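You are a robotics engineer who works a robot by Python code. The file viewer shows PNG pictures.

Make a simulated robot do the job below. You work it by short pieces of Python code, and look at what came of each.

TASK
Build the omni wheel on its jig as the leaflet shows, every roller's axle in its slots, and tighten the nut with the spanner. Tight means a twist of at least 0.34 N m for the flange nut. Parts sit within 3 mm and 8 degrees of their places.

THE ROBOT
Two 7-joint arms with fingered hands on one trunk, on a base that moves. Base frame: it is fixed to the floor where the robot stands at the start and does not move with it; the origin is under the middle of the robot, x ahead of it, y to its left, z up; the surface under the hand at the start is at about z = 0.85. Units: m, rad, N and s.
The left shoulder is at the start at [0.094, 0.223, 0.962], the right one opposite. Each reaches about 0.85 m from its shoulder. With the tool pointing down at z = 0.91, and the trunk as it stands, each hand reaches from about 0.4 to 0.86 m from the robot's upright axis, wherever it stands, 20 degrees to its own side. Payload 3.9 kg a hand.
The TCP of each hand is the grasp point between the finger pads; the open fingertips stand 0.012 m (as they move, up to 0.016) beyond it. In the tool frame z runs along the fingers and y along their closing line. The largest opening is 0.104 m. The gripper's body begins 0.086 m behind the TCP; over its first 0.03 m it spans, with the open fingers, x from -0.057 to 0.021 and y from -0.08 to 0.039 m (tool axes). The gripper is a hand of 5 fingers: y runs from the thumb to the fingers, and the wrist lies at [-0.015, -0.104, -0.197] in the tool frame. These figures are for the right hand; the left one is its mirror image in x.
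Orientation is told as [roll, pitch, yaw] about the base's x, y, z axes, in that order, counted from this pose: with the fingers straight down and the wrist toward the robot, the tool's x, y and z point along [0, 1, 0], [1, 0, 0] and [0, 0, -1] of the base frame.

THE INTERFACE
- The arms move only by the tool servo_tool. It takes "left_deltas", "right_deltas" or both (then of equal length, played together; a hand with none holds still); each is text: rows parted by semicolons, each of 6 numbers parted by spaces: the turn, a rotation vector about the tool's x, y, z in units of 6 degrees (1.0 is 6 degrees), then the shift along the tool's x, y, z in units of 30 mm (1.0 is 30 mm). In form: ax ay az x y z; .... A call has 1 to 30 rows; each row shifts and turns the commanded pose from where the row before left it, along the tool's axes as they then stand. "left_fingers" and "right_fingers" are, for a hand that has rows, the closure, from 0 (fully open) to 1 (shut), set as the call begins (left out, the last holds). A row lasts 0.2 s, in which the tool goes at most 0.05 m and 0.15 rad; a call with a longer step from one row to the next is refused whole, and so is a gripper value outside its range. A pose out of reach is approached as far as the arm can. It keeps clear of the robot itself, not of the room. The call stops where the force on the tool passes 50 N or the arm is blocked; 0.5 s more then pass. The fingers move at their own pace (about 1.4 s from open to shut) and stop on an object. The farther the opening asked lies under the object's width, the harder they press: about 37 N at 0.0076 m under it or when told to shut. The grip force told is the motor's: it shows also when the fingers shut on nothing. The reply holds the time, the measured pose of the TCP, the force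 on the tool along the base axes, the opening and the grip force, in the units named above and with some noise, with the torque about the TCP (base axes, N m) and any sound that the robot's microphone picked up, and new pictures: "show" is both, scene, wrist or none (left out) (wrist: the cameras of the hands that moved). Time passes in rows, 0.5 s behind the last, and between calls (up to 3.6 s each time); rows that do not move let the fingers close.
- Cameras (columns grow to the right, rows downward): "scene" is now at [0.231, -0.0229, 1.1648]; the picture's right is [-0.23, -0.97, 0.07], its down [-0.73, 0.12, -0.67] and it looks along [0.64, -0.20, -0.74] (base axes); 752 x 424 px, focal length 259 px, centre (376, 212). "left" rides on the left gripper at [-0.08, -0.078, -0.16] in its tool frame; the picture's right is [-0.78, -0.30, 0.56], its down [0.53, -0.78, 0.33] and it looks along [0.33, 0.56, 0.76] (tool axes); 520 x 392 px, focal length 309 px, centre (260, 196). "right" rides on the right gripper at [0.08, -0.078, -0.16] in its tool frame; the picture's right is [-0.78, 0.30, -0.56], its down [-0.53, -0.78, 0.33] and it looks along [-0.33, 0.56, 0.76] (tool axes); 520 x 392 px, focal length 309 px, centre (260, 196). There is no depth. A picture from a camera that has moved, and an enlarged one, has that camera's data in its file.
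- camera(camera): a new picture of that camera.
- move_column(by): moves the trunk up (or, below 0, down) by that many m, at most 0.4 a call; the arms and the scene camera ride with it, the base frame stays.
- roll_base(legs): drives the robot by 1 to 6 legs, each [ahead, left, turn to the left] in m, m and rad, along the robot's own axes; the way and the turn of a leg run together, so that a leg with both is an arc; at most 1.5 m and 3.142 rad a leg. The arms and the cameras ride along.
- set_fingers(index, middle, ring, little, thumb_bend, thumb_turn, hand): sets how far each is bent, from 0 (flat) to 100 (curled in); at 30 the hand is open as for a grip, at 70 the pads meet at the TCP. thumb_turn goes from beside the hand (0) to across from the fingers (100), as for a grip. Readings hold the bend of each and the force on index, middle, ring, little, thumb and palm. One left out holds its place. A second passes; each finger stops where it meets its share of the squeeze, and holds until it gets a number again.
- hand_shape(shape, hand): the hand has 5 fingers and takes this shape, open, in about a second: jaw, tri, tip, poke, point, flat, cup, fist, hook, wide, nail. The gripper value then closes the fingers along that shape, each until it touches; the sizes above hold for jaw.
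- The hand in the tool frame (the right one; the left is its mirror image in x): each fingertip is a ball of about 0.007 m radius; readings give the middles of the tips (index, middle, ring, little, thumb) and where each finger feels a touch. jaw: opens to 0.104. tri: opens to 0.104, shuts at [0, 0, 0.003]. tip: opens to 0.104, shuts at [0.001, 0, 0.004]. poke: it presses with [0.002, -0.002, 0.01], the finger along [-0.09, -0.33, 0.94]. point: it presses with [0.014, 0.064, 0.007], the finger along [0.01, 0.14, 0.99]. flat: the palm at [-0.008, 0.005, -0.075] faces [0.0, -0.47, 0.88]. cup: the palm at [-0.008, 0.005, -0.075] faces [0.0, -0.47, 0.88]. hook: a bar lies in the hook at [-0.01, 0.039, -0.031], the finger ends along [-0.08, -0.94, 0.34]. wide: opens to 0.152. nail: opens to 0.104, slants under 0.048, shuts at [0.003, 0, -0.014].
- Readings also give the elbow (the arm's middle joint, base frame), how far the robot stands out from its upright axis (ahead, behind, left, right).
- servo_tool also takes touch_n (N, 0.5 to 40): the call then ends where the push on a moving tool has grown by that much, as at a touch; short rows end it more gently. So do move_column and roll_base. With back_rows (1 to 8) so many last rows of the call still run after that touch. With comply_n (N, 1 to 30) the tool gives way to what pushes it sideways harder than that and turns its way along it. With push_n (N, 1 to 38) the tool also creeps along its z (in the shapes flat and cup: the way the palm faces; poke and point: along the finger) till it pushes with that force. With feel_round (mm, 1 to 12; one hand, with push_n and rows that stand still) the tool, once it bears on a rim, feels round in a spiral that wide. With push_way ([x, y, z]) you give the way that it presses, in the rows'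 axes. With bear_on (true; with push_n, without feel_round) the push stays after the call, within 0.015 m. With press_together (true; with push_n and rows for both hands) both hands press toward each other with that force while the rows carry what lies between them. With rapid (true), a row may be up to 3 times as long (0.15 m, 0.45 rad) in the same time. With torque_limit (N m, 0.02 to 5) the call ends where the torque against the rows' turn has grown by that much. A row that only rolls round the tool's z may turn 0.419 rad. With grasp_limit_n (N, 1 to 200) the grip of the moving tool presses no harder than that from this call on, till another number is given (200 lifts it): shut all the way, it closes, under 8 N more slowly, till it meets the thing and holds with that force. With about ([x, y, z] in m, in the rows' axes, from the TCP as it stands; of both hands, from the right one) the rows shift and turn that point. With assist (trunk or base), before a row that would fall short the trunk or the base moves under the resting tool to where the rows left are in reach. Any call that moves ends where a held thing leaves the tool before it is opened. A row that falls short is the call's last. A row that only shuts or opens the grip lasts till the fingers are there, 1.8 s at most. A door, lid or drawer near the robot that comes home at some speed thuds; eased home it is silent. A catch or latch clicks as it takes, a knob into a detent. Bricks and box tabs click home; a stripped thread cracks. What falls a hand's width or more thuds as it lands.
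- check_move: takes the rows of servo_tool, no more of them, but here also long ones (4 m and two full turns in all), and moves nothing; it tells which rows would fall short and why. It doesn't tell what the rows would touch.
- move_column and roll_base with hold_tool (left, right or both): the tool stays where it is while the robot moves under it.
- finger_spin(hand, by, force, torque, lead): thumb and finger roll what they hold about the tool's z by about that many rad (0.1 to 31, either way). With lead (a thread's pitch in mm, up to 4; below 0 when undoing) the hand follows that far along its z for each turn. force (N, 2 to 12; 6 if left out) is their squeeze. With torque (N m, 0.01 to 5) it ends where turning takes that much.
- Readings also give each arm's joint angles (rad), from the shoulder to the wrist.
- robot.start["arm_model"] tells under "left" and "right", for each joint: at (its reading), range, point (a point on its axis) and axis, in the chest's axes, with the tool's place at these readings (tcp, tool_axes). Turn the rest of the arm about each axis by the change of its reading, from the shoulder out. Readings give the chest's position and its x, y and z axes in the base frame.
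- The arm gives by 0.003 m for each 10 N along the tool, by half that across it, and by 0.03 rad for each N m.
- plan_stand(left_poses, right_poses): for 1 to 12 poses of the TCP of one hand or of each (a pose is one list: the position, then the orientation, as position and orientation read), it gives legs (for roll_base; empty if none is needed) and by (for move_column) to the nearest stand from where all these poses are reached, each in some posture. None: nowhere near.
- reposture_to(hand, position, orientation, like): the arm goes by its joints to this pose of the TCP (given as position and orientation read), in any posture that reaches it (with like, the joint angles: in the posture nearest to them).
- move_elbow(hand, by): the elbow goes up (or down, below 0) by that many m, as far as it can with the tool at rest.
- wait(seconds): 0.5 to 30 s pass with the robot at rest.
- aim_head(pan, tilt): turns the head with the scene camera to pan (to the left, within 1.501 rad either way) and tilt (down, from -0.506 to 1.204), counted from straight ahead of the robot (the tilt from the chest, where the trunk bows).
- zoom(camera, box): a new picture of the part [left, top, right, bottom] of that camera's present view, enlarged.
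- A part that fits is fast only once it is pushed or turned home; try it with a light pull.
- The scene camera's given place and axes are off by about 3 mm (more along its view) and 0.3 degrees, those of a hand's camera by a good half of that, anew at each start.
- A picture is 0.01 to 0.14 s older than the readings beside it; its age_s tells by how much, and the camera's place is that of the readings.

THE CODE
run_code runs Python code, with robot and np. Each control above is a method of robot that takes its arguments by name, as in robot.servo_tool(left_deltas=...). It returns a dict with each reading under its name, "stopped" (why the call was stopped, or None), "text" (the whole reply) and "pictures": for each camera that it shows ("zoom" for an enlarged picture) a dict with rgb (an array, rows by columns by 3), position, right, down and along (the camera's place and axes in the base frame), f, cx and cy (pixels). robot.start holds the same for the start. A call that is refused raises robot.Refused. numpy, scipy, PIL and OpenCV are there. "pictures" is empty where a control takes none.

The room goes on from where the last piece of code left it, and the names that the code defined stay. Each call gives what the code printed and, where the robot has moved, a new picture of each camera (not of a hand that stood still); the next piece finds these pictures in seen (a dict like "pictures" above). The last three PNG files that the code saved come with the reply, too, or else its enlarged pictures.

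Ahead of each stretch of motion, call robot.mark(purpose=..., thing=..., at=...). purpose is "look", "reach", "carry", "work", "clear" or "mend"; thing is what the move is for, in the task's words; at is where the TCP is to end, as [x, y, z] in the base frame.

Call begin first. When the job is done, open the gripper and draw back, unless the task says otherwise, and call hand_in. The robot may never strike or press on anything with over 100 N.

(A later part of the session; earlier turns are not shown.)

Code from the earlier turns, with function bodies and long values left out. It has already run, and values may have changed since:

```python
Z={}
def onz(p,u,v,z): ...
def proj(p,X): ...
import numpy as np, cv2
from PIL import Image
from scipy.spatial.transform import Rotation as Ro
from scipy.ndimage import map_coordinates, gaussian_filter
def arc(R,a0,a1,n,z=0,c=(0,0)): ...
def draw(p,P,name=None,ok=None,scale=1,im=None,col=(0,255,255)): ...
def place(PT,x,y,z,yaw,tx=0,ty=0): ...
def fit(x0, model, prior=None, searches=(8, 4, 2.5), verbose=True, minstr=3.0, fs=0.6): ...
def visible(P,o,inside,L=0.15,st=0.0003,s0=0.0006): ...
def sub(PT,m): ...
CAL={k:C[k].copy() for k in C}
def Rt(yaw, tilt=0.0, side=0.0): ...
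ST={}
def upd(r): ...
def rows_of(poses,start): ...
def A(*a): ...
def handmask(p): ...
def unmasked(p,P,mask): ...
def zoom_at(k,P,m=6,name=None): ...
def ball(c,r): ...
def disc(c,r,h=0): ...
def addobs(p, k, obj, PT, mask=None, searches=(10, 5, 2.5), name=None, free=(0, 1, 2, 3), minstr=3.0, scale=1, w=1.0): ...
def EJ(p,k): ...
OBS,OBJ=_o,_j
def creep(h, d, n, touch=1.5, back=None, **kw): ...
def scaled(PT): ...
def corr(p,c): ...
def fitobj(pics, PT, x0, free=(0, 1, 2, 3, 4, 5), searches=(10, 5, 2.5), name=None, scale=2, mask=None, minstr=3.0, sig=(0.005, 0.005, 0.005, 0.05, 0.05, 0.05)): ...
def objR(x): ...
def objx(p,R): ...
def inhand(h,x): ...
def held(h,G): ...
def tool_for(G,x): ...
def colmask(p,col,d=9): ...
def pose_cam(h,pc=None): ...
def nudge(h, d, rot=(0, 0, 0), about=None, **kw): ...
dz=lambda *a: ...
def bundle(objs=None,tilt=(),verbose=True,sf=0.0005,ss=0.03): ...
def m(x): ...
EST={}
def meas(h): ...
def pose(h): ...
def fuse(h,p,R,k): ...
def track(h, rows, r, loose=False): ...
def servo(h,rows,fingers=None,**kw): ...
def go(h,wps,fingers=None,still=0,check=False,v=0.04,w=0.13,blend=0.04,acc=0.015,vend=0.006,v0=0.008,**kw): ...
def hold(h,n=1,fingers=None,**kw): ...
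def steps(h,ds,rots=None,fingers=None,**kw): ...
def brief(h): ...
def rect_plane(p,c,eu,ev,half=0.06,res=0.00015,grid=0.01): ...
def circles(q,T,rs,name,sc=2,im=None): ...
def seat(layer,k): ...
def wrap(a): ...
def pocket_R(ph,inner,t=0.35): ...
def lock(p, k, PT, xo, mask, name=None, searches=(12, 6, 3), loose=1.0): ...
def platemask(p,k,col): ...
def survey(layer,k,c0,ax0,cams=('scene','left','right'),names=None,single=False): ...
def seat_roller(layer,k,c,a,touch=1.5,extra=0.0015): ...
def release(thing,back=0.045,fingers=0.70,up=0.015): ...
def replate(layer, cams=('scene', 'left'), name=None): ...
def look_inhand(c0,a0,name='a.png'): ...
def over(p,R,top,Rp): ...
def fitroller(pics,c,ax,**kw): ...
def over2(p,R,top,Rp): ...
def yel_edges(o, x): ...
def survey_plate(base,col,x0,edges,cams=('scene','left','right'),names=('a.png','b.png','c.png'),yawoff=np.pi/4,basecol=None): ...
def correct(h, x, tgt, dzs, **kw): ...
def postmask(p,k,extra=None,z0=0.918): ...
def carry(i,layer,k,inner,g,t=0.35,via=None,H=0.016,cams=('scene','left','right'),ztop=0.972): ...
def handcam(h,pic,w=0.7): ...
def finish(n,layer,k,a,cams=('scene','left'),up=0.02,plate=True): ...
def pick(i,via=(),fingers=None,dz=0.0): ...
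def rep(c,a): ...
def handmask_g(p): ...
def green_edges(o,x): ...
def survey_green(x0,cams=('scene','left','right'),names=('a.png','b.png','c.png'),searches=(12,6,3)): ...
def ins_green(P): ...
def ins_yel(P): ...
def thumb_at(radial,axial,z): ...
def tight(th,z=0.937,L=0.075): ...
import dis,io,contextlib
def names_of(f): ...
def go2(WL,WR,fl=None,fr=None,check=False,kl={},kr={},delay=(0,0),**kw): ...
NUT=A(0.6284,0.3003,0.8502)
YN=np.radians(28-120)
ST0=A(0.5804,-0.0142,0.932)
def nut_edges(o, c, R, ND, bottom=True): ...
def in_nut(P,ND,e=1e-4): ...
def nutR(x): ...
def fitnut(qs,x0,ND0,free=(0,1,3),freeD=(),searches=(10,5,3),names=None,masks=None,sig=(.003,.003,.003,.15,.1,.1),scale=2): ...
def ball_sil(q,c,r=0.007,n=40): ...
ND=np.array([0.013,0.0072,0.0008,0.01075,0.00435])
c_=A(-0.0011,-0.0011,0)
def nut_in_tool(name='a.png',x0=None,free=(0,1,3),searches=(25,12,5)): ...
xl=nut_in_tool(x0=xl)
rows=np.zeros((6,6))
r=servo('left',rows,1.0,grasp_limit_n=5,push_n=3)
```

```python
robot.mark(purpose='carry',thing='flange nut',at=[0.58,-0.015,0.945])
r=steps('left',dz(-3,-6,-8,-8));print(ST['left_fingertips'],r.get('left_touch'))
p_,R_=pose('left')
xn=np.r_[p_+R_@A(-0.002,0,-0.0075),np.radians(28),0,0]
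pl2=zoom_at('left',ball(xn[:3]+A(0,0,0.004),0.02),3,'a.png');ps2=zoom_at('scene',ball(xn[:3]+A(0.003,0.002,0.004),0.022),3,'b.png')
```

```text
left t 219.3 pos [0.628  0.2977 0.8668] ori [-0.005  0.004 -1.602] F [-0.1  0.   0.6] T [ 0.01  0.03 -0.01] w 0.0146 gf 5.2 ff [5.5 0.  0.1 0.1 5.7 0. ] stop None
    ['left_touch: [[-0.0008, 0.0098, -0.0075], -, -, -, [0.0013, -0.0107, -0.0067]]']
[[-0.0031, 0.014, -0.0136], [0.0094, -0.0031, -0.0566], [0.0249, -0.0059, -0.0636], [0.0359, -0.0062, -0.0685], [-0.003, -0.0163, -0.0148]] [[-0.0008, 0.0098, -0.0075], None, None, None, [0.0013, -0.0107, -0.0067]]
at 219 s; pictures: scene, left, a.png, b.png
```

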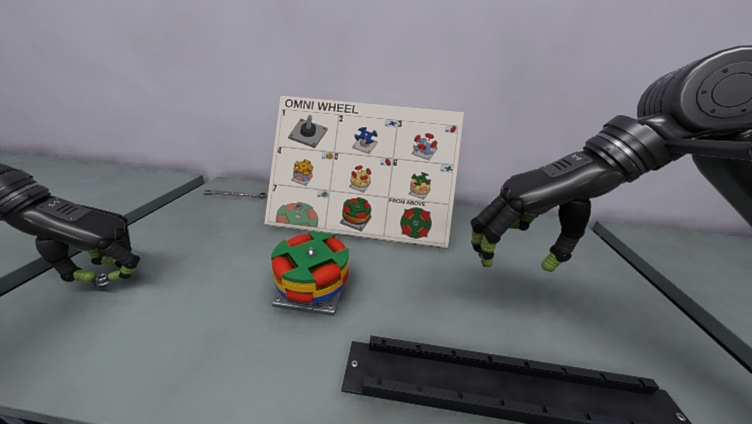

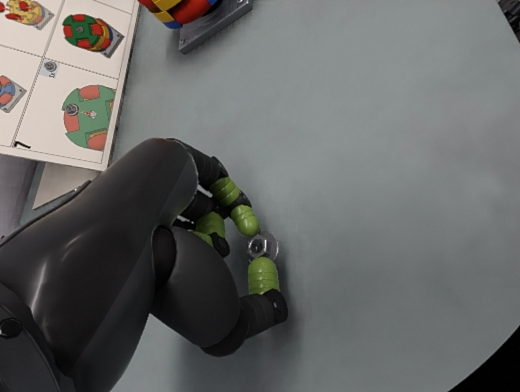

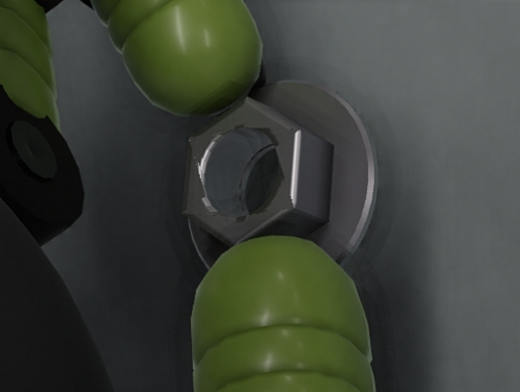

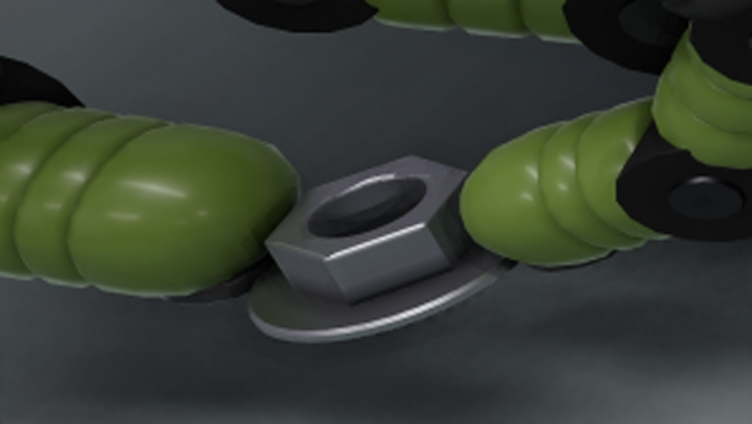

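```python
def padmask(p,d=9):
    im=cv2.GaussianBlur(p['rgb'],(0,0),1.5).astype(float);r_,g_,b_=im[...,0],im[...,1],im[...,2]
    m=((g_>b_*1.3)&(r_>b_*1.05)&(g_>r_*1.05)).astype(np.uint8);m=cv2.morphologyEx(m,cv2.MORPH_OPEN,np.ones((5,5),np.uint8))
    return cv2.dilate(m,np.ones((d,d),np.uint8))>0
ql=corr(handcam('left',pl2),CAL['left']);qs2=corr(ps2,CAL['scene'])
def init_from(q,uvs,z):
    return np.mean([onz(q,u,v,z) for u,v in uvs],0)
h_=xn[2]+ND[1]
cl=init_from(ql,[(247,97),(298,130),(293,208),(235,243),(183,213),(190,133)],h_)
cs=init_from(qs2,[(268,243),(325,258),(425,222),(468,172),(412,156),(312,190)],h_)
for q,c_,nm,p in ((ql,cl,'a.png',pl2),(qs2,cs,'b.png',ps2)):
    x0=np.r_[c_[:2],xn[2],np.radians(28),0,0]
    x,_=fitnut([q],x0,ND,free=(0,1,3,4,5),searches=(12,8,4),masks=[padmask(p)])
    x,_=fitnut([q],x,ND,free=(0,1,2,3,4,5),searches=(6,4,3),masks=[padmask(p)],names=[nm],sig=(.003,.003,.001,.15,.1,.1))
    print(x[:3],np.degrees(x[3:]),'in tool',R_.T@(x[:3]-p_)*1000)
    if nm=='a.png':xl=x
```

```text
fit [(72, 76, 0.68)]
fit [(74, 79, 0.45)]
[0.6241 0.2975 0.8744] [32.5435  1.0495 -1.5579] in tool [-3.6044  0.6119 -7.4868]
fit [(76, 78, 0.55)]
fit [(75, 78, 0.54)]
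[0.6262 0.2986 0.8745] [32.6555 -0.2428  0.8098] in tool [-1.5176 -0.5959 -7.629 ]
at 219 s; pictures: a.png, b.png
```

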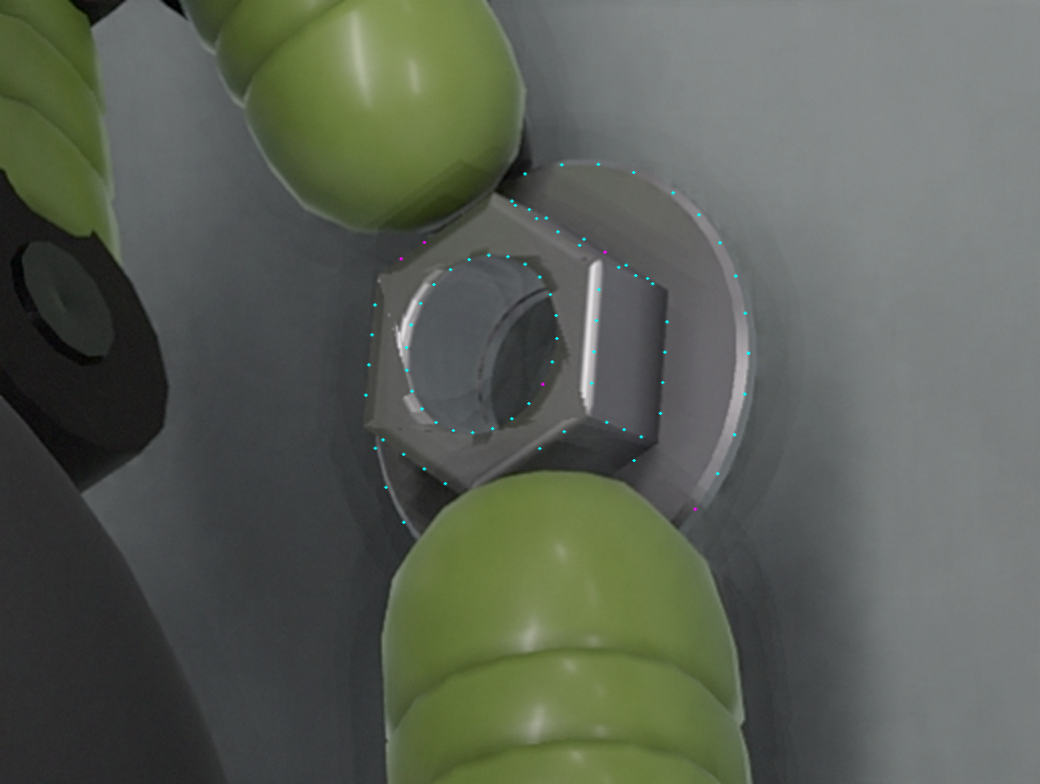

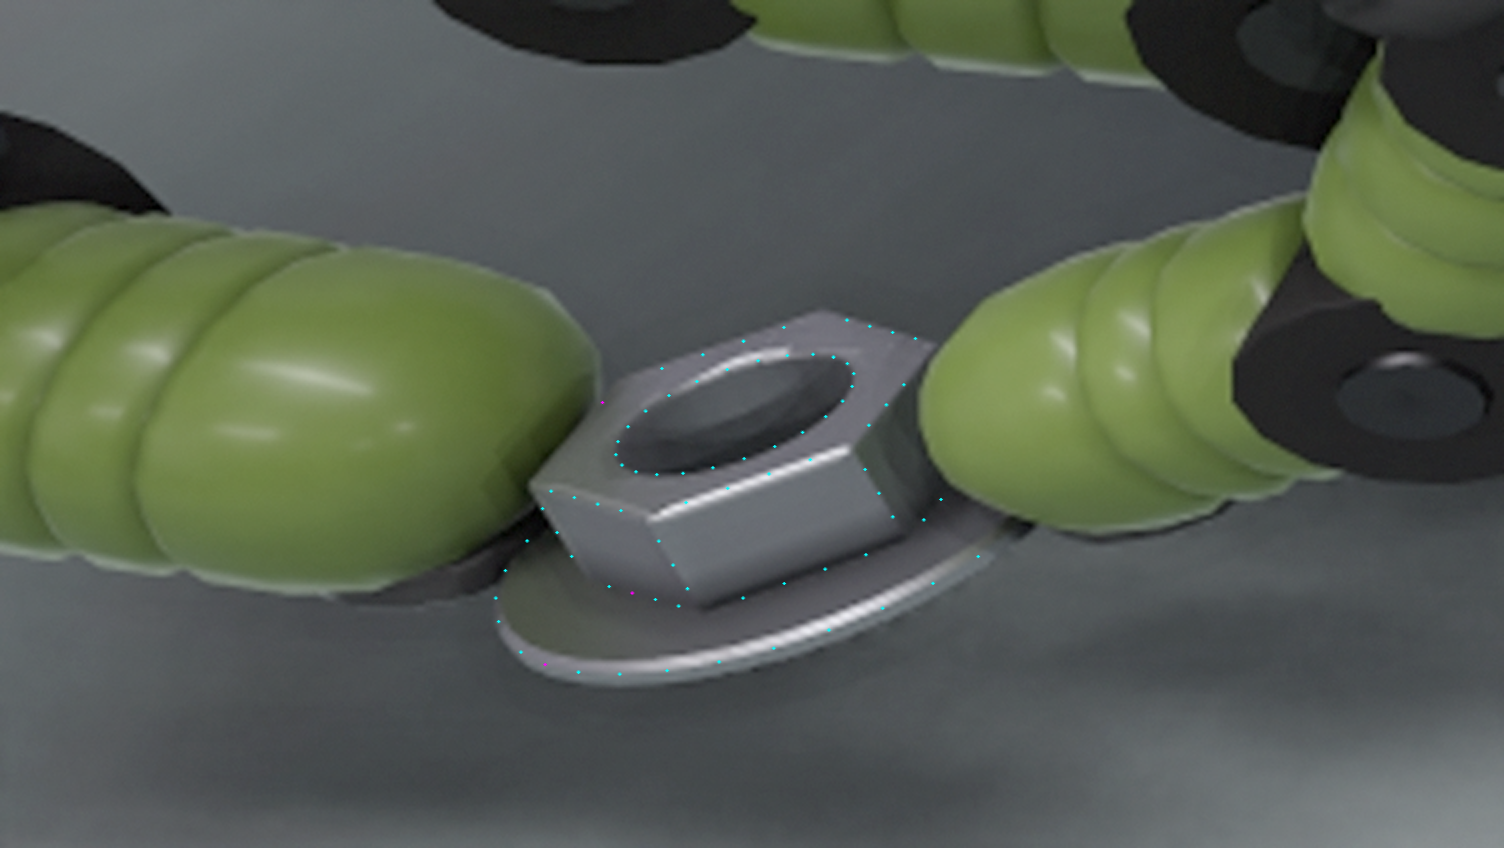

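```python
XG=OBJ['green'].copy();XG[4:]=0
def lock_green(p,kk,pre=False,extra=None,searches=(10,5,2.5),name=None):
    q0=corr(p if (kk=='scene' or pre) else handcam(kk,p),CAL[kk])
    m=handmask_g(p)|~colmask(p,'green',15)
    if extra is not None:m|=extra
    E=green_edges(q0['position'],XG);E=sub(E,np.hypot(E[0][:,0],E[0][:,1])>0.015)
    Pw=place(E,*XG);ok=unmasked(q0,Pw[0],m);P_,T_=Pw[0][ok],Pw[1][ok]
    def mk(x):
        q=dict(q0);Rr=Ro.from_rotvec(x[3:]).as_matrix();q['position']=q0['position']+x[:3]
        for a in ('right','down','along'):q[a]=Rr@np.array(q0[a])
        return q
    x,me=fit(np.zeros(6),lambda x:[(mk(x),P_,T_)],lambda x:x/np.array([.0015]*3+[.003]*3),searches,verbose=False)
    q=mk(x);uv=proj(q,XG[:3][None])[0];print('  lock',kk,'n',len(P_),'plate seen off mm',((onz(q0,*uv,XG[2])-XG[:3])*1000).round(2))
    if name:draw(q,P_,name,me[0][2],2 if kk!='scene' else 1)
    return q
QS=[lock_green(Z['stud'][k_],k_,pre=True) for k_ in ('scene','left','right')]
pr_=zoom_at('right',disc(XG[:3],0.062),3);QS.append(lock_green(pr_,'right'))
ims=[]
for q in QS:
    uv=proj(q,ST0[None])[0];s=q['f']/np.linalg.norm(ST0-q['position'])*0.012
    M=np.array([[200/s,0,200-uv[0]*200/s],[0,200/s,200-uv[1]*200/s]])
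    im=cv2.warpAffine(q['rgb'],M,(400,400),flags=cv2.INTER_CUBIC)
    for P_ in (arc(0.003,0,6.2,24,0.936,c=(0.5804,-0.0142))[0],arc(0.004,0,6.2,24,0.935,c=(0.5804,-0.0142))[0]):
        for u in proj(q,P_): cv2.circle(im,tuple(int(round(t)) for t in M@np.r_[u,1]),1,(0,255,255),-1)
    ims.append(im)
Image.fromarray(np.hstack(ims)).save('a.png')
```

```text
lock scene n 185 plate seen off mm [ 0.71 -0.02  0.  ]
  lock left n 179 plate seen off mm [ 0.36 -0.57  0.  ]
  lock right n 146 plate seen off mm [-0.79 -0.51  0.  ]
  lock right n 187 plate seen off mm [0.36 1.01 0.  ]
at 219 s; pictures: a.png
```

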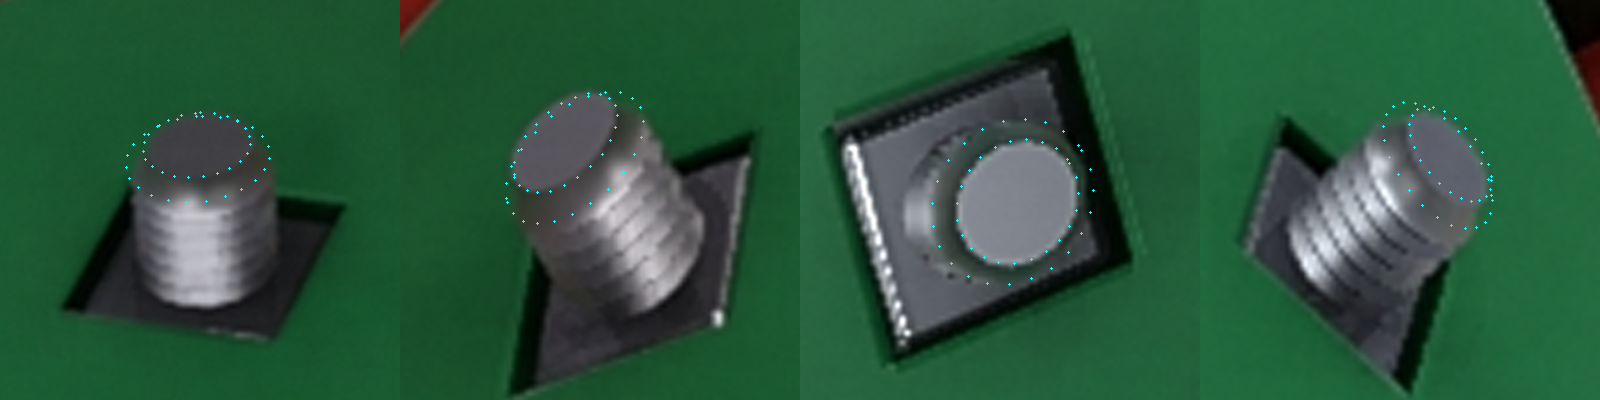

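```python
STUD=A(0.5805,-0.0143,0.936)
p_,R_=pose('left');Rn=Rt(YN);nt=A(-0.0018,-0.0004,-0.0075)
hov=STUD+A(0,0,0.006)-Rn@nt
robot.mark(purpose='carry',thing='flange nut',at=list(hov-A(0,0,0.008)))
r=go('left',[(p_+A(-0.008,-0.05,0.075),Rn),(hov+A(0.006,0.06,0.03),Rn),(hov+A(0,0,0.012),Rn),(hov,Rn)],v=0.035,blend=0.03)
print(ST['left_fingertips'],r.get('left_touch'))
def survey_nut(x0,cams=('scene','left','right'),names=('a.png','b.png','c.png'),searches=(10,6,3),free=(0,1,2,3,4,5),show=True):
    qs=[];ms=[]
    for kk in cams:
        p=zoom_at(kk,disc(XG[:3],0.05 if kk!='left' else 0.036),3)
        q=lock_green(p,kk);qs.append(q);ms.append(padmask(p,7))
    return qs,ms
def crop(q,c,half,size=500,P=None):
    uv=proj(q,c[None])[0];s=q['f']/np.linalg.norm(c-q['position'])*half;h=size/2
    M=np.array([[h/s,0,h-uv[0]*h/s],[0,h/s,h-uv[1]*h/s]]);im=cv2.warpAffine(q['rgb'],M,(size,size),flags=cv2.INTER_CUBIC)
    if P is not None:
        for u in proj(q,P): cv2.circle(im,tuple(int(round(t)) for t in M@np.r_[u,1]),1,(0,255,255),-1)
    return im
def nutP(q,x):
    R=nutR(x);E=nut_edges(q['position'],x[:3],R,ND);v=visible(E[0],R.T@(q['position']-x[:3]),lambda P:in_nut(P,ND),L=0.03,st=0.0002,s0=0.0004);return x[:3]+E[0][v]@R.T
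xn=np.r_[STUD+A(0,0,0.006),np.radians(32.5),0,0]
qs,ms=survey_nut(xn)
Image.fromarray(np.hstack([crop(q,xn[:3],0.02,P=nutP(q,xn)) for q in qs])).save('a.png')
```

```text
left t 222.3 pos [ 0.5812 -0.0159  0.9355] ori [ 0.002 -0.003 -1.609] F [-1.1  0.2 -0.6] T [ 0.06 -0.01  0.01] w 0.0143 gf 2.6 ff [4.7 0.  0.1 0.1 4.6 0.1] stop None
    ['left_touch: [[0.0003, 0.009, -0.0073], -, -, -, [-0.002, -0.0108, -0.0069]]']
    rows 13 read off mm [-1.1 -1.1  1. ] deg [-0.18 -0.11 -0.19]
[[-0.0031, 0.014, -0.0136], [0.0082, -0.003, -0.0538], [0.0243, -0.0064, -0.062], [0.0359, -0.0067, -0.0671], [-0.0031, -0.0173, -0.0139]] [[0.0003, 0.009, -0.0073], None, None, None, [-0.002, -0.0108, -0.0069]]
  lock scene n 108 plate seen off mm [0.58 0.05 0.  ]
  lock left n 41 plate seen off mm [-1.46 -1.18  0.  ]
  lock right n 141 plate seen off mm [-0.3   0.83  0.  ]
at 222 s; pictures: scene, left, a.png
```

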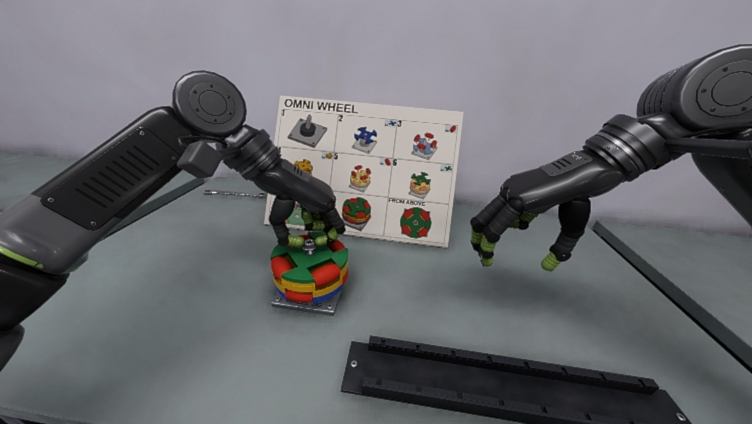

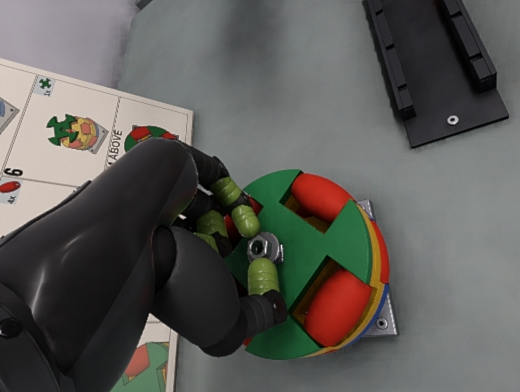

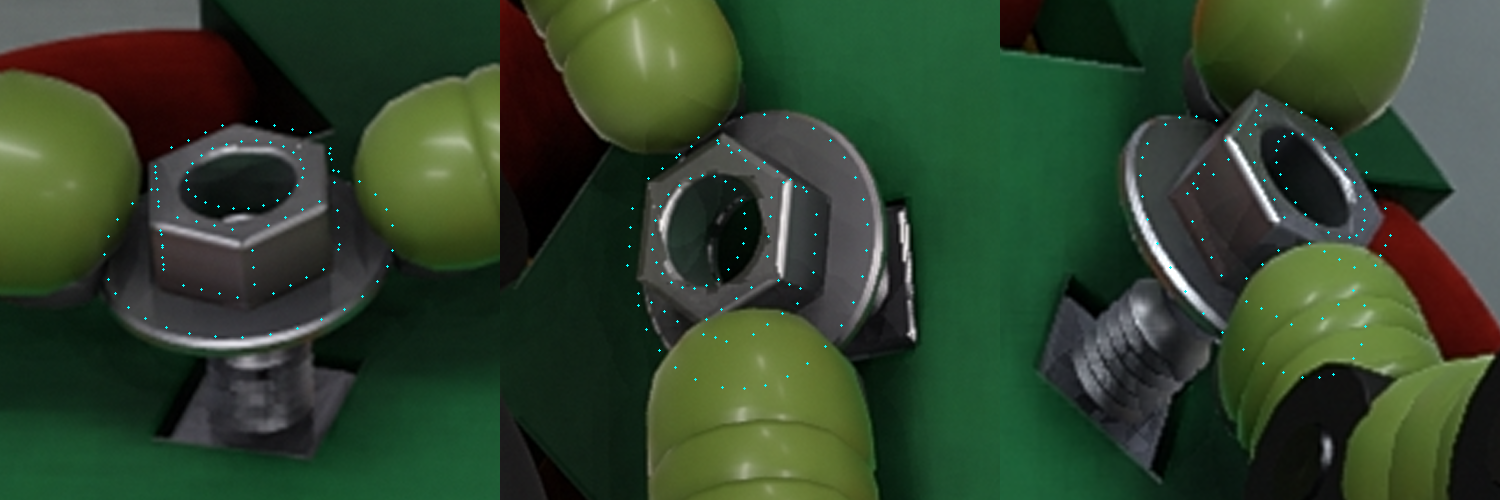

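```python
def nutfit(qs,ms,x0,name='a.png',searches=(12,6,3)):
    x,_=fitnut(qs,x0,ND,free=(0,1,2,3,4,5),searches=searches,masks=ms)
    x,_=fitnut(qs,x,ND,free=(0,1,2,3,4,5),searches=(5,3),masks=ms)
    Image.fromarray(np.hstack([crop(q,x[:3],0.018,P=nutP(q,x)) for q in qs])).save(name)
    print('nut - stud mm',((x[:3]-STUD)*1000).round(2),'yaw,tilt',np.degrees(x[3:]).round(2));return x
xn=nutfit(qs,ms,np.r_[STUD+A(-0.0008,0.0004,0.006),np.radians(26),0,0])
for i in ((0,1),(0,2),(1,2)):
    x,_=fitnut([qs[j] for j in i],xn,ND,free=(0,1,2,3,4,5),searches=(5,3),masks=[ms[j] for j in i]);print(i,((x[:3]-STUD)*1000).round(2),np.degrees(x[3:]).round(2))
```

```text
fit [(84, 85, 0.59), (74, 74, 0.44), (62, 62, 0.5)]
fit [(84, 85, 0.6), (76, 76, 0.48), (66, 66, 0.51)]
nut - stud mm [-0.88  0.19  5.65] yaw,tilt [30.04 -2.28 -1.23]
fit [(84, 85, 0.69), (76, 76, 0.4)]
(0, 1) [-0.88  0.25  5.75] [30.42 -2.05 -2.03]
fit [(85, 85, 0.41), (66, 66, 0.3)]
(0, 2) [-0.82  0.18  5.61] [30.27 -2.28 -0.59]
fit [(76, 76, 0.37), (66, 66, 0.73)]
(1, 2) [-0.87  0.2   5.62] [29.68 -2.33 -1.57]
at 222 s; pictures: a.png
```

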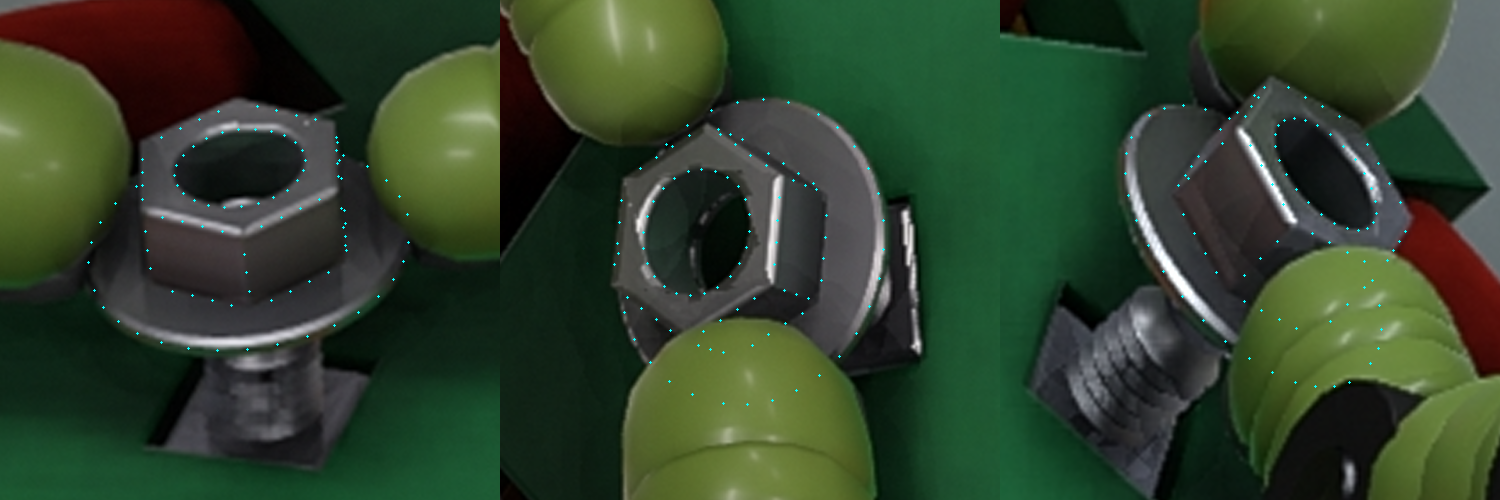

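```python
def move_held(h,pivot,dpos,drot,dzs,**kw):
    # shift the point 'pivot' (base frame, reading frame) by dpos and turn about it by drot (deg, base axes) in two rows, then go down by dzs (mm)
    p,R=pose(h);poses=[]
    for f,z in ((0.5,dzs[0]),(1.0,dzs[0]+dzs[1])):
        Q=Ro.from_rotvec(np.radians(drot)*f).as_matrix();poses.append((pivot+Q@(p-pivot)+np.array(dpos)*f-A(0,0,z/1000),Q@R))
    for z in dzs[2:]: poses.append((poses[-1][0]-A(0,0,z/1000),poses[-1][1]))
    return servo(h,rows_of(poses,(p,R)),**kw)
p_,R_=pose('left');piv=p_+R_@A(-0.002,0,-0.0075)
r=move_held('left',piv,A(0.00088,-0.0002,0),[1.6,0.9,0],[1,1.5,1.3,1,0.7,0.7,0.7,0.7,0.7],touch_n=1.5)
print(r['stopped'],ST['left_fingertips'],r.get('left_touch'),[l for l in r['text'].split('\n') if 'sound' in l or 'heard' in l])
qs,ms=survey_nut(xn)
xn=nutfit(qs,ms,np.r_[STUD+A(0,0,-0.001),np.radians(30),0,0],searches=(16,8,4))
```

```text
left t 224.4 pos [ 0.5835 -0.0147  0.9269] ori [-0.017  0.027 -1.606] F [ 0.2 -1.9  0.6] T [0.   0.   0.02] w 0.0144 gf 2.5 ff [4.7 0.  0.  0.  4.1 0. ] stop None
    ['left_touch: [[-0.0013, 0.0093, -0.0076], -, -, -, [-0.0018, -0.0114, -0.0069]]']
None [[-0.0031, 0.014, -0.0136], [0.0082, -0.003, -0.0538], [0.0243, -0.0064, -0.062], [0.0359, -0.0067, -0.0671], [-0.0035, -0.0165, -0.015]] [[-0.0013, 0.0093, -0.0076], None, None, None, [-0.0018, -0.0114, -0.0069]] []
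  lock scene n 102 plate seen off mm [0.56 0.03 0.  ]
  lock left n 43 plate seen off mm [-1.35 -1.66  0.  ]
  lock right n 130 plate seen off mm [0.24 2.35 0.  ]
fit [(88, 88, 0.77), (74, 74, 0.7), (64, 64, 0.66)]
fit [(93, 93, 0.65), (74, 74, 0.68), (69, 69, 0.55)]
nut - stud mm [-0.11  0.09 -1.95] yaw,tilt [30.46  0.84 -0.76]
at 224 s; pictures: scene, left, a.png
```

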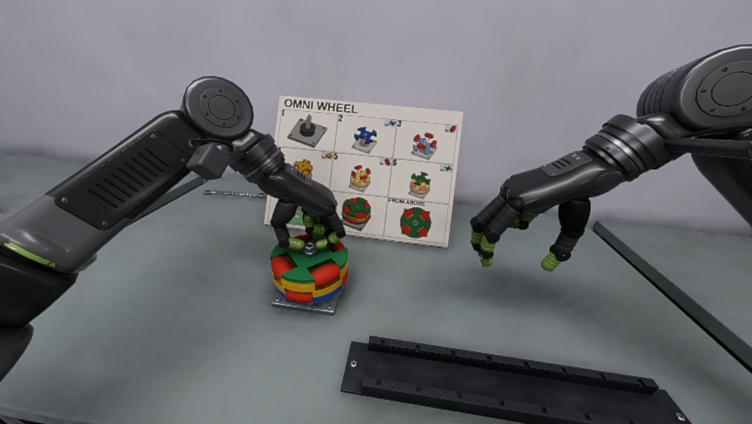

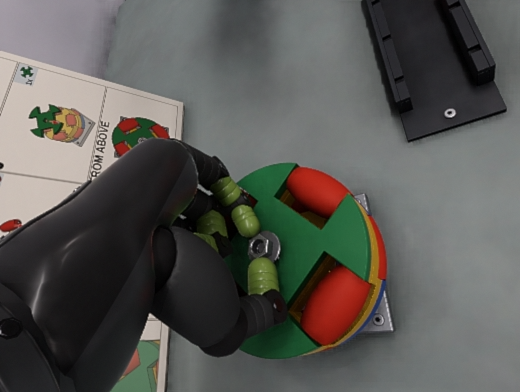

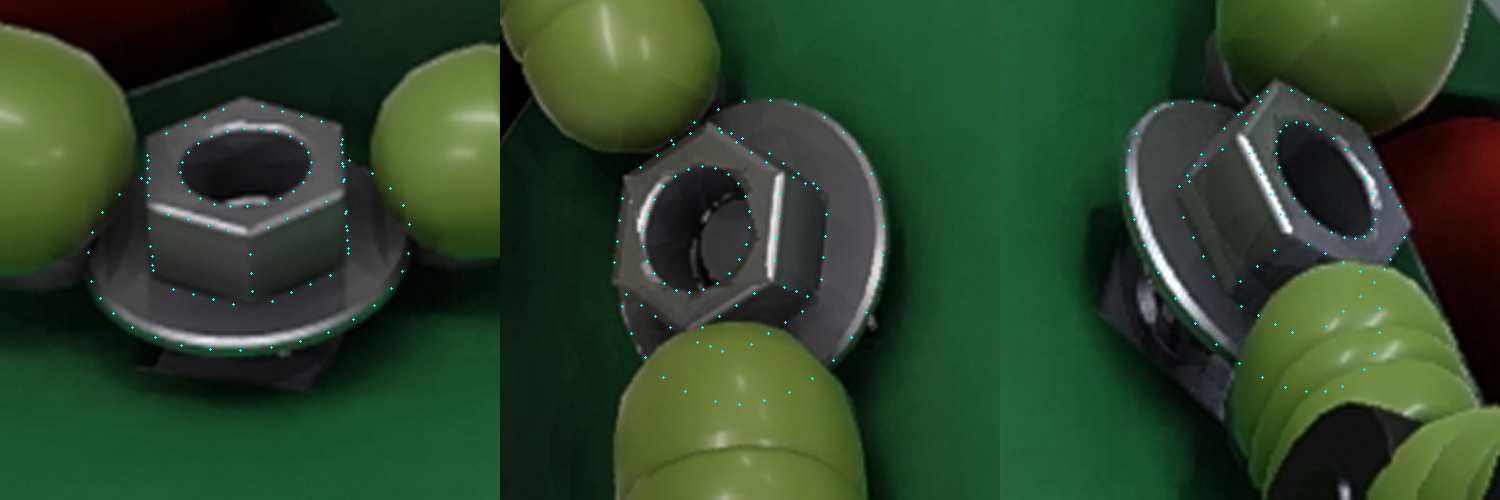

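```python
robot.mark(purpose='work',thing='flange nut',at=[0.5835,-0.015,0.921])
r=steps('left',[A(0,-0.0003,-0.0005)]+dz(0.5,0.5,0.5,0,0),touch_n=2)
print(r['stopped'],ST['left_fingertips'],r.get('left_touch'),r.get('left_mean force'),[k for k in r if k not in ST or 'sound' in k])
qs,ms=survey_nut(xn)
xn=nutfit(qs,ms,xn-np.r_[0,0,0.001,0,0,0],searches=(16,8,4))
```

```text
left t 225.6 pos [ 0.5832 -0.0141  0.9261] ori [-0.017  0.027 -1.606] F [-1.1 -2.1  1.5] T [-0.01  0.05  0.01] w 0.0143 gf 3.2 ff [5.5 0.  0.  0.1 3.8 0. ] stop stopped in row 4 (left hand): the force on the tool changed by as much as was asked; the commanded pose now lies on the row's line, as far along as the tool got
    ['left_touch: [[-0.001, 0.01, -0.0072], -, -, -, [-0.0006, -0.0114, -0.0068]]']
stopped in row 4 (left hand): the force on the tool changed by as much as was asked; the commanded pose now lies on the row's line, as far along as the tool got [[-0.0031, 0.014, -0.0136], [0.0082, -0.003, -0.0538], [0.0243, -0.0064, -0.062], [0.0359, -0.0067, -0.0671], [-0.0035, -0.0165, -0.015]] [[-0.001, 0.01, -0.0072], None, None, None, [-0.0006, -0.0114, -0.0068]] None ['pictures']
  lock scene n 101 plate seen off mm [0.58 0.11 0.  ]
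  lock left n 43 plate seen off mm [-1.51 -0.49  0.  ]
  lock right n 131 plate seen off mm [0.32 2.29 0.  ]
fit [(91, 91, 0.65), (77, 77, 0.68), (70, 70, 0.56)]
fit [(93, 93, 0.54), (75, 76, 0.7), (71, 71, 0.53)]
nut - stud mm [-0.21 -0.25 -2.86] yaw,tilt [31.06 -0.46  0.47]
at 226 s; pictures: scene, a.png
```

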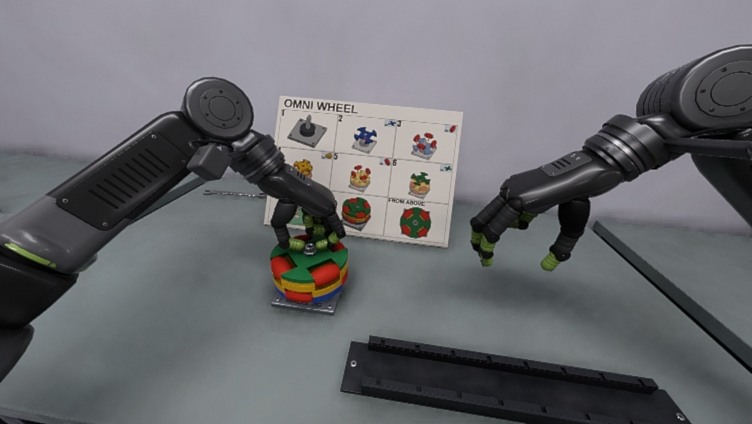

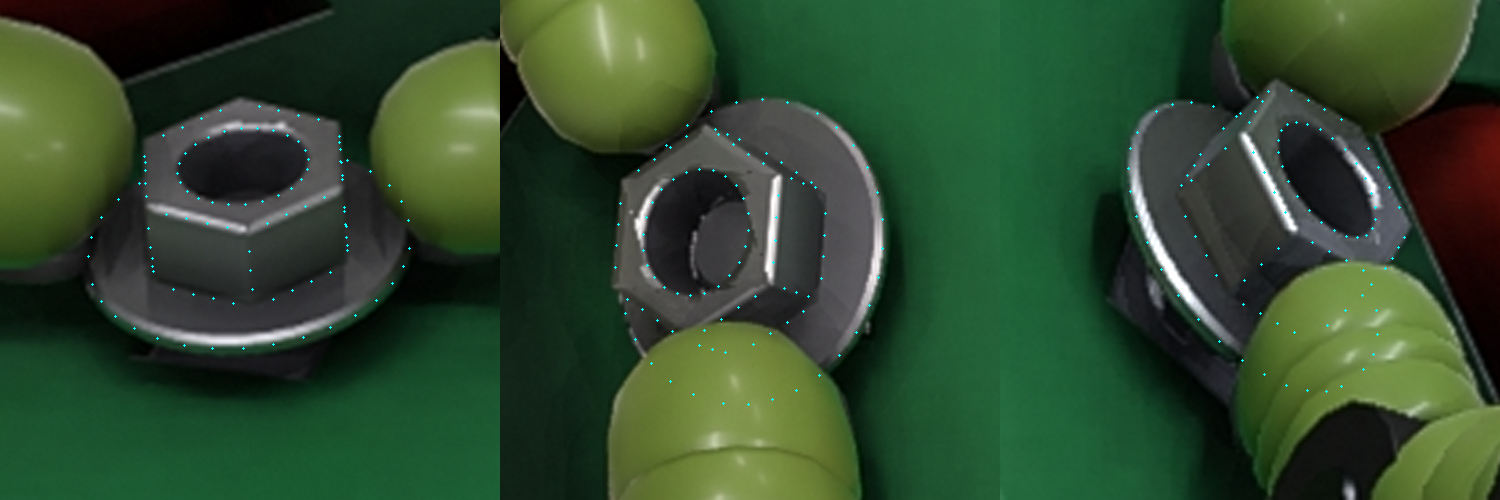

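```python
def spin(by,**kw):
    r=robot.finger_spin(hand='left',by=by,**kw);upd(r);EST['left']=list(meas('left'))+[1];brief('left')
    skip=('right_','left_joint','left_elbow','trunk','robot x','stands','chest','head','left_shape','left_position','left_orientation')
    print('\n'.join(l for l in r['text'].split('\n') if not l.startswith(skip)));return r
r=spin(6.3,force=5,torque=0.06,lead=1.25)
qs,ms=survey_nut(xn)
Image.fromarray(np.hstack([crop(q,xn[:3],0.025) for q in qs])).save('b.png')
```

```text
left t 248.1 pos [ 0.5838 -0.0138  0.9259] ori [-0.017  0.027 -1.606] F [ 0.3 -0.3 -0.4] T [-0.05 -0.02 -0.03] w 0.0225 gf 0.1 ff [0.1 0.1 0.  0.  0.1 0.1] stop None
    ['fingers rolled: 6.266', 'strokes: 11']
time: 248.1
left_contact_force: [0.3, -0.3, -0.4]
left_torque: [-0.05, -0.02, -0.03]
left_gripper_width: 0.0225
left_gripper_force: 0.1
left_bend: [71.0, 93.0, 95.0, 96.0, 50.0, 100.0]
left_finger forces: [0.1, 0.1, 0.0, 0.0, 0.1, 0.1]
left_fingertips: [[-0.0028, 0.0193, -0.0121], [0.0086, -0.0032, -0.0467], [0.0254, -0.0075, -0.0553], [0.0355, -0.0079, -0.0627], [-0.0026, -0.0194, -0.015]]
fingers rolled: 6.266
strokes: 11
  lock scene n 101 plate seen off mm [0.55 0.03 0.  ]
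  lock left n 38 plate seen off mm [-1.36 -0.89  0.  ]
  lock right n 133 plate seen off mm [0.17 1.94 0.  ]
at 248 s; pictures: scene, left, b.png
```

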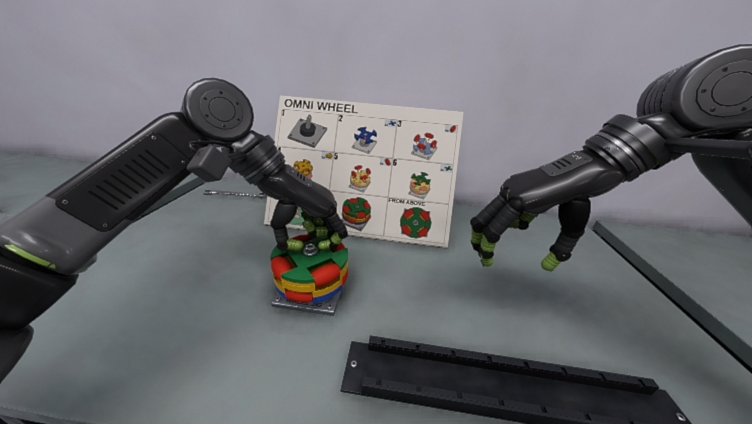

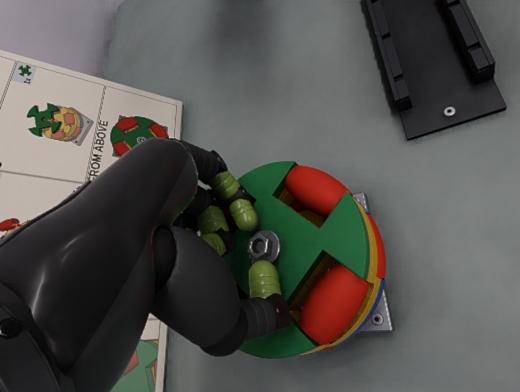

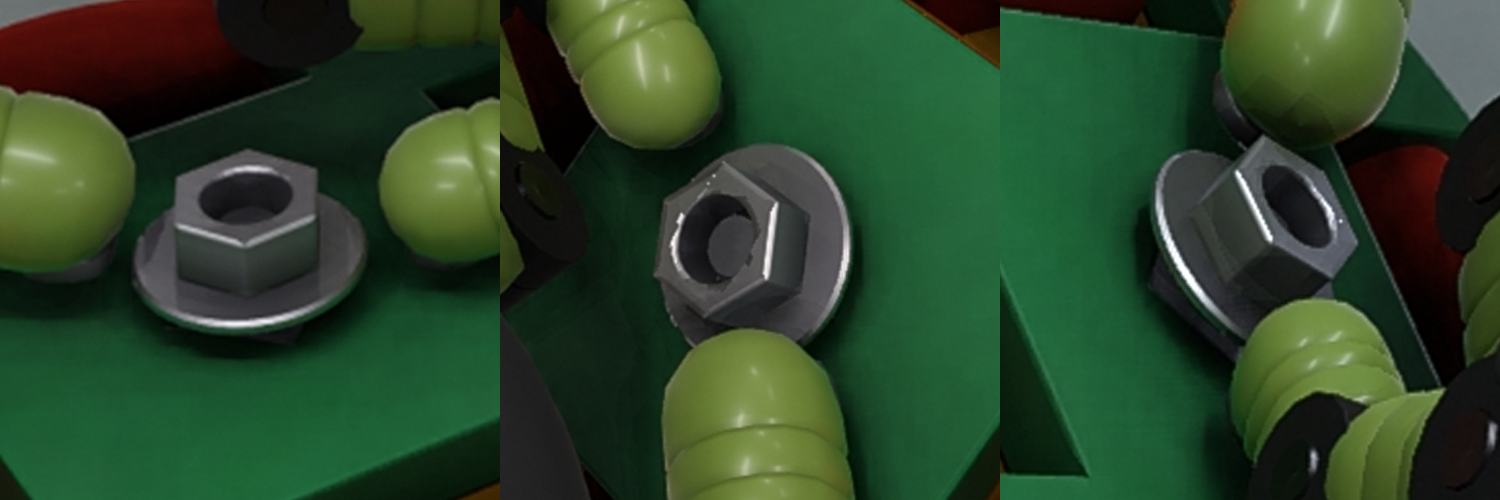

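```python
xn1=nutfit(qs,ms,np.r_[STUD+A(0,0,-0.0033),np.radians(27),0,0],searches=(12,6,3))
```

```text
fit [(98, 98, 0.58), (89, 89, 0.47), (80, 80, 0.46)]
fit [(98, 98, 0.6), (89, 90, 0.5), (81, 81, 0.48)]
nut - stud mm [-0.05 -0.23 -3.92] yaw,tilt [28.45 -0.18  0.03]
at 248 s; pictures: a.png
```

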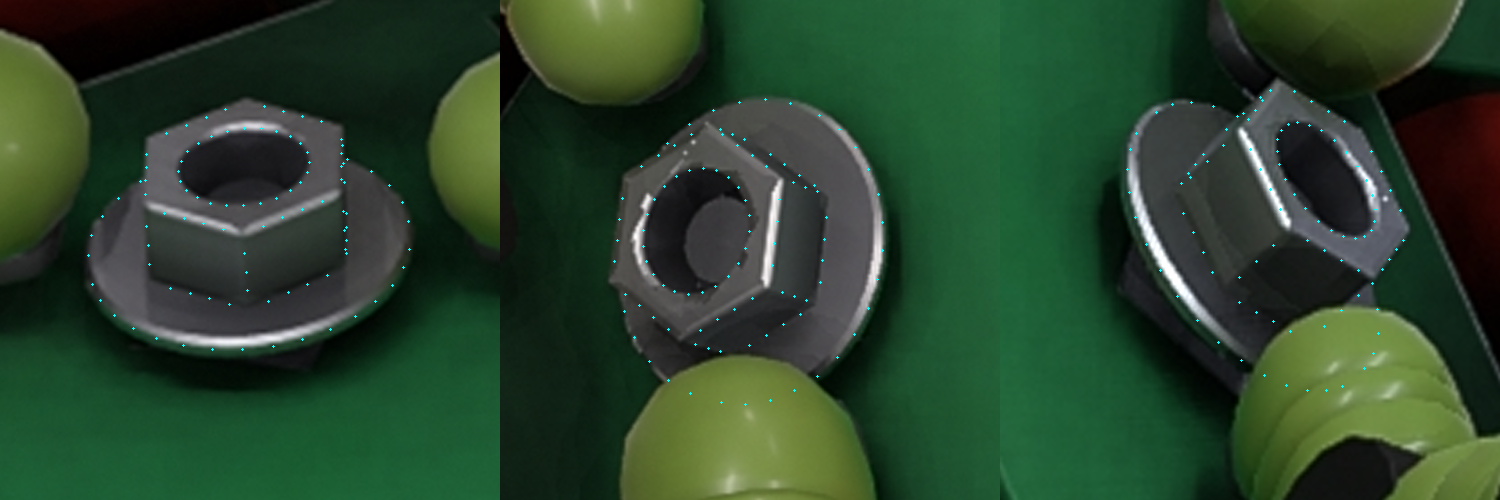

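```python
r=spin(16,force=5,torque=0.06,lead=1.0)
qs,ms=survey_nut(xn)
def nutsearch(qs,ms,z0,name='a.png',dz_=(-0.0007,0,0.0007)):
    best=None
    for yw in np.radians(np.arange(0,60,12)):
      for d in dz_:
        x0=np.r_[STUD[0],STUD[1]-0.0002,z0+d,yw,0,0]
        with contextlib.redirect_stdout(io.StringIO()): x,_=fitnut(qs,x0,ND,free=(2,3),searches=(8,4),masks=ms)
        sc_=0
        for q in qs:
            R=nutR(x);E=nut_edges(q['position'],x[:3],R,ND);v=visible(E[0],R.T@(q['position']-x[:3]),lambda P:in_nut(P,ND),L=0.03,st=0.0002,s0=0.0004)
            P_=x[:3]+E[0][v]@R.T;T_=E[1][v]@R.T;uv=proj(q,P_);t=proj(q,P_+T_*1e-4)-uv;t/=np.linalg.norm(t,axis=1)[:,None];n=np.c_[-t[:,1],t[:,0]]
            g=gaussian_filter(q['rgb'].astype(float).mean(2),1.0)
            a=map_coordinates(g,(uv+n*1.5)[:,::-1].T,order=1);b=map_coordinates(g,(uv-n*1.5)[:,::-1].T,order=1);sc_+=np.minimum(np.abs(a-b),15).mean()
        if best is None or sc_>best[0]:best=(sc_,x)
    return nutfit(qs,ms,best[1],name,searches=(6,3))
xn2=nutsearch(qs,ms,xn1[2]-0.0027)
```

```text
left t 301.6 pos [ 0.5831 -0.0142  0.9234] ori [-0.017  0.027 -1.606] F [-0.4  0.1  0.5] T [-0.03  0.03 -0.01] w 0.0182 gf 0.0 ff [0.  0.  0.1 0.  0.1 0. ] stop None
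    ['fingers rolled: 15.952', 'strokes: 26']
time: 301.6
left_contact_force: [-0.4, 0.1, 0.5]
left_mean force: [0.35, -1.83, 0.54]
left_torque: [-0.03, 0.03, -0.01]
left_gripper_width: 0.0182
left_gripper_force: 0.0
left_bend: [72.0, 94.0, 96.0, 97.0, 50.0, 100.0]
left_finger forces: [0.0, 0.0, 0.1, 0.0, 0.1, 0.0]
left_fingertips: [[-0.0025, 0.0175, -0.0116], [0.0095, -0.0029, -0.0488], [0.0244, -0.0062, -0.0552], [0.0366, -0.0065, -0.0629], [-0.0026, -0.0156, -0.0163]]
fingers rolled: 15.952
strokes: 26
  lock scene n 102 plate seen off mm [0.54 0.06 0.  ]
  lock left n 33 plate seen off mm [-1.77 -1.17  0.  ]
  lock right n 132 plate seen off mm [0.18 2.   0.  ]
fit [(96, 97, 0.53), (79, 80, 0.56), (74, 76, 0.53)]
fit [(97, 97, 0.54), (79, 80, 0.55), (74, 76, 0.52)]
nut - stud mm [-0.05 -0.18 -7.53] yaw,tilt [12.08  0.23 -0.42]
at 302 s; pictures: scene, left, a.png
```

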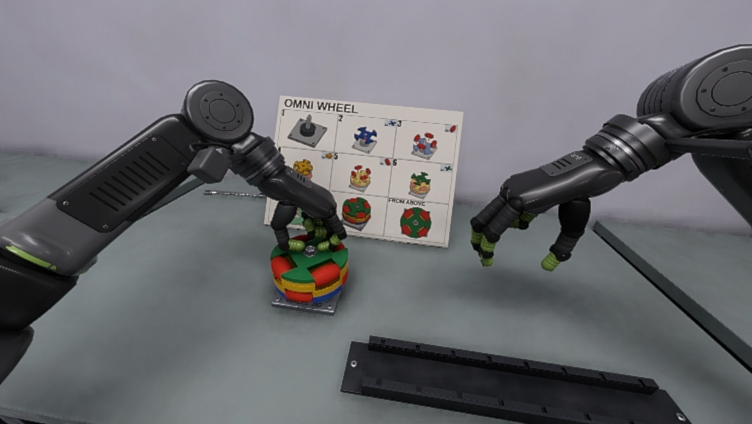

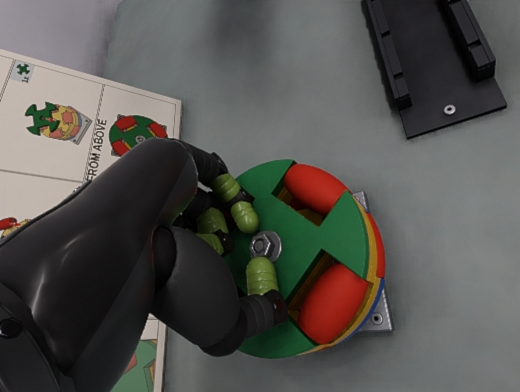

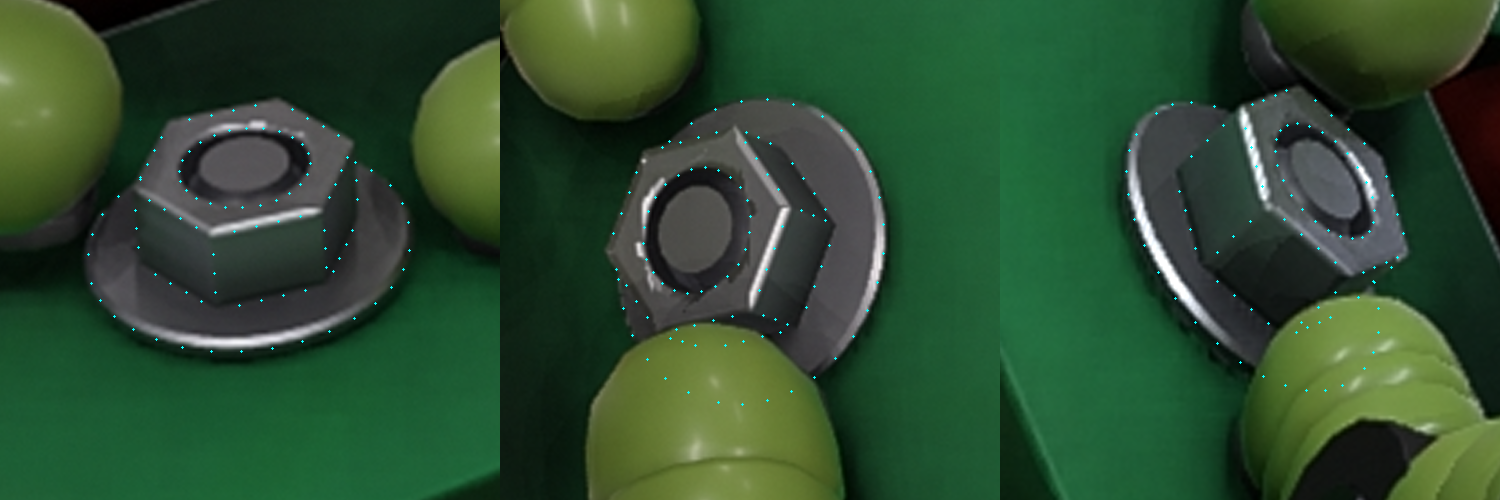

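```python
r=spin(7,force=5,torque=0.05,lead=1.0)
qs,ms=survey_nut(xn)
xn3=nutsearch(qs,ms,0.9277,dz_=(0,))
```

```text
left t 330.1 pos [ 0.5837 -0.014   0.9235] ori [-0.017  0.027 -1.606] F [ 0.2  0.  -0.3] T [0.01 0.02 0.  ] w 0.0175 gf 0.0 ff [0.  0.  0.1 0.  0.  0. ] stop None
    ['fingers rolled: 6.999', 'strokes: 13']
time: 330.1
left_contact_force: [0.2, 0.0, -0.3]
left_mean force: [0.28, -1.16, 0.85]
left_torque: [0.01, 0.02, 0.0]
left_gripper_width: 0.0175
left_gripper_force: 0.0
left_bend: [73.0, 94.0, 96.0, 97.0, 50.0, 100.0]
left_finger forces: [0.0, 0.0, 0.1, 0.0, 0.0, 0.0]
left_fingertips: [[-0.0038, 0.0168, -0.0137], [0.0078, -0.0029, -0.0487], [0.0253, -0.0063, -0.0569], [0.0372, -0.0069, -0.0641], [-0.0026, -0.0156, -0.0163]]
fingers rolled: 6.999
strokes: 13
  lock scene n 104 plate seen off mm [0.43 0.05 0.  ]
  lock left n 40 plate seen off mm [-0.97 -1.23  0.  ]
  lock right n 131 plate seen off mm [0.1  1.87 0.  ]
fit [(93, 95, 0.53), (75, 76, 0.45), (63, 66, 0.37)]
fit [(92, 94, 0.49), (75, 76, 0.46), (63, 66, 0.36)]
nut - stud mm [-0.05 -0.2  -7.75] yaw,tilt [16.21 -0.11 -0.57]
at 330 s; pictures: scene, a.png
```

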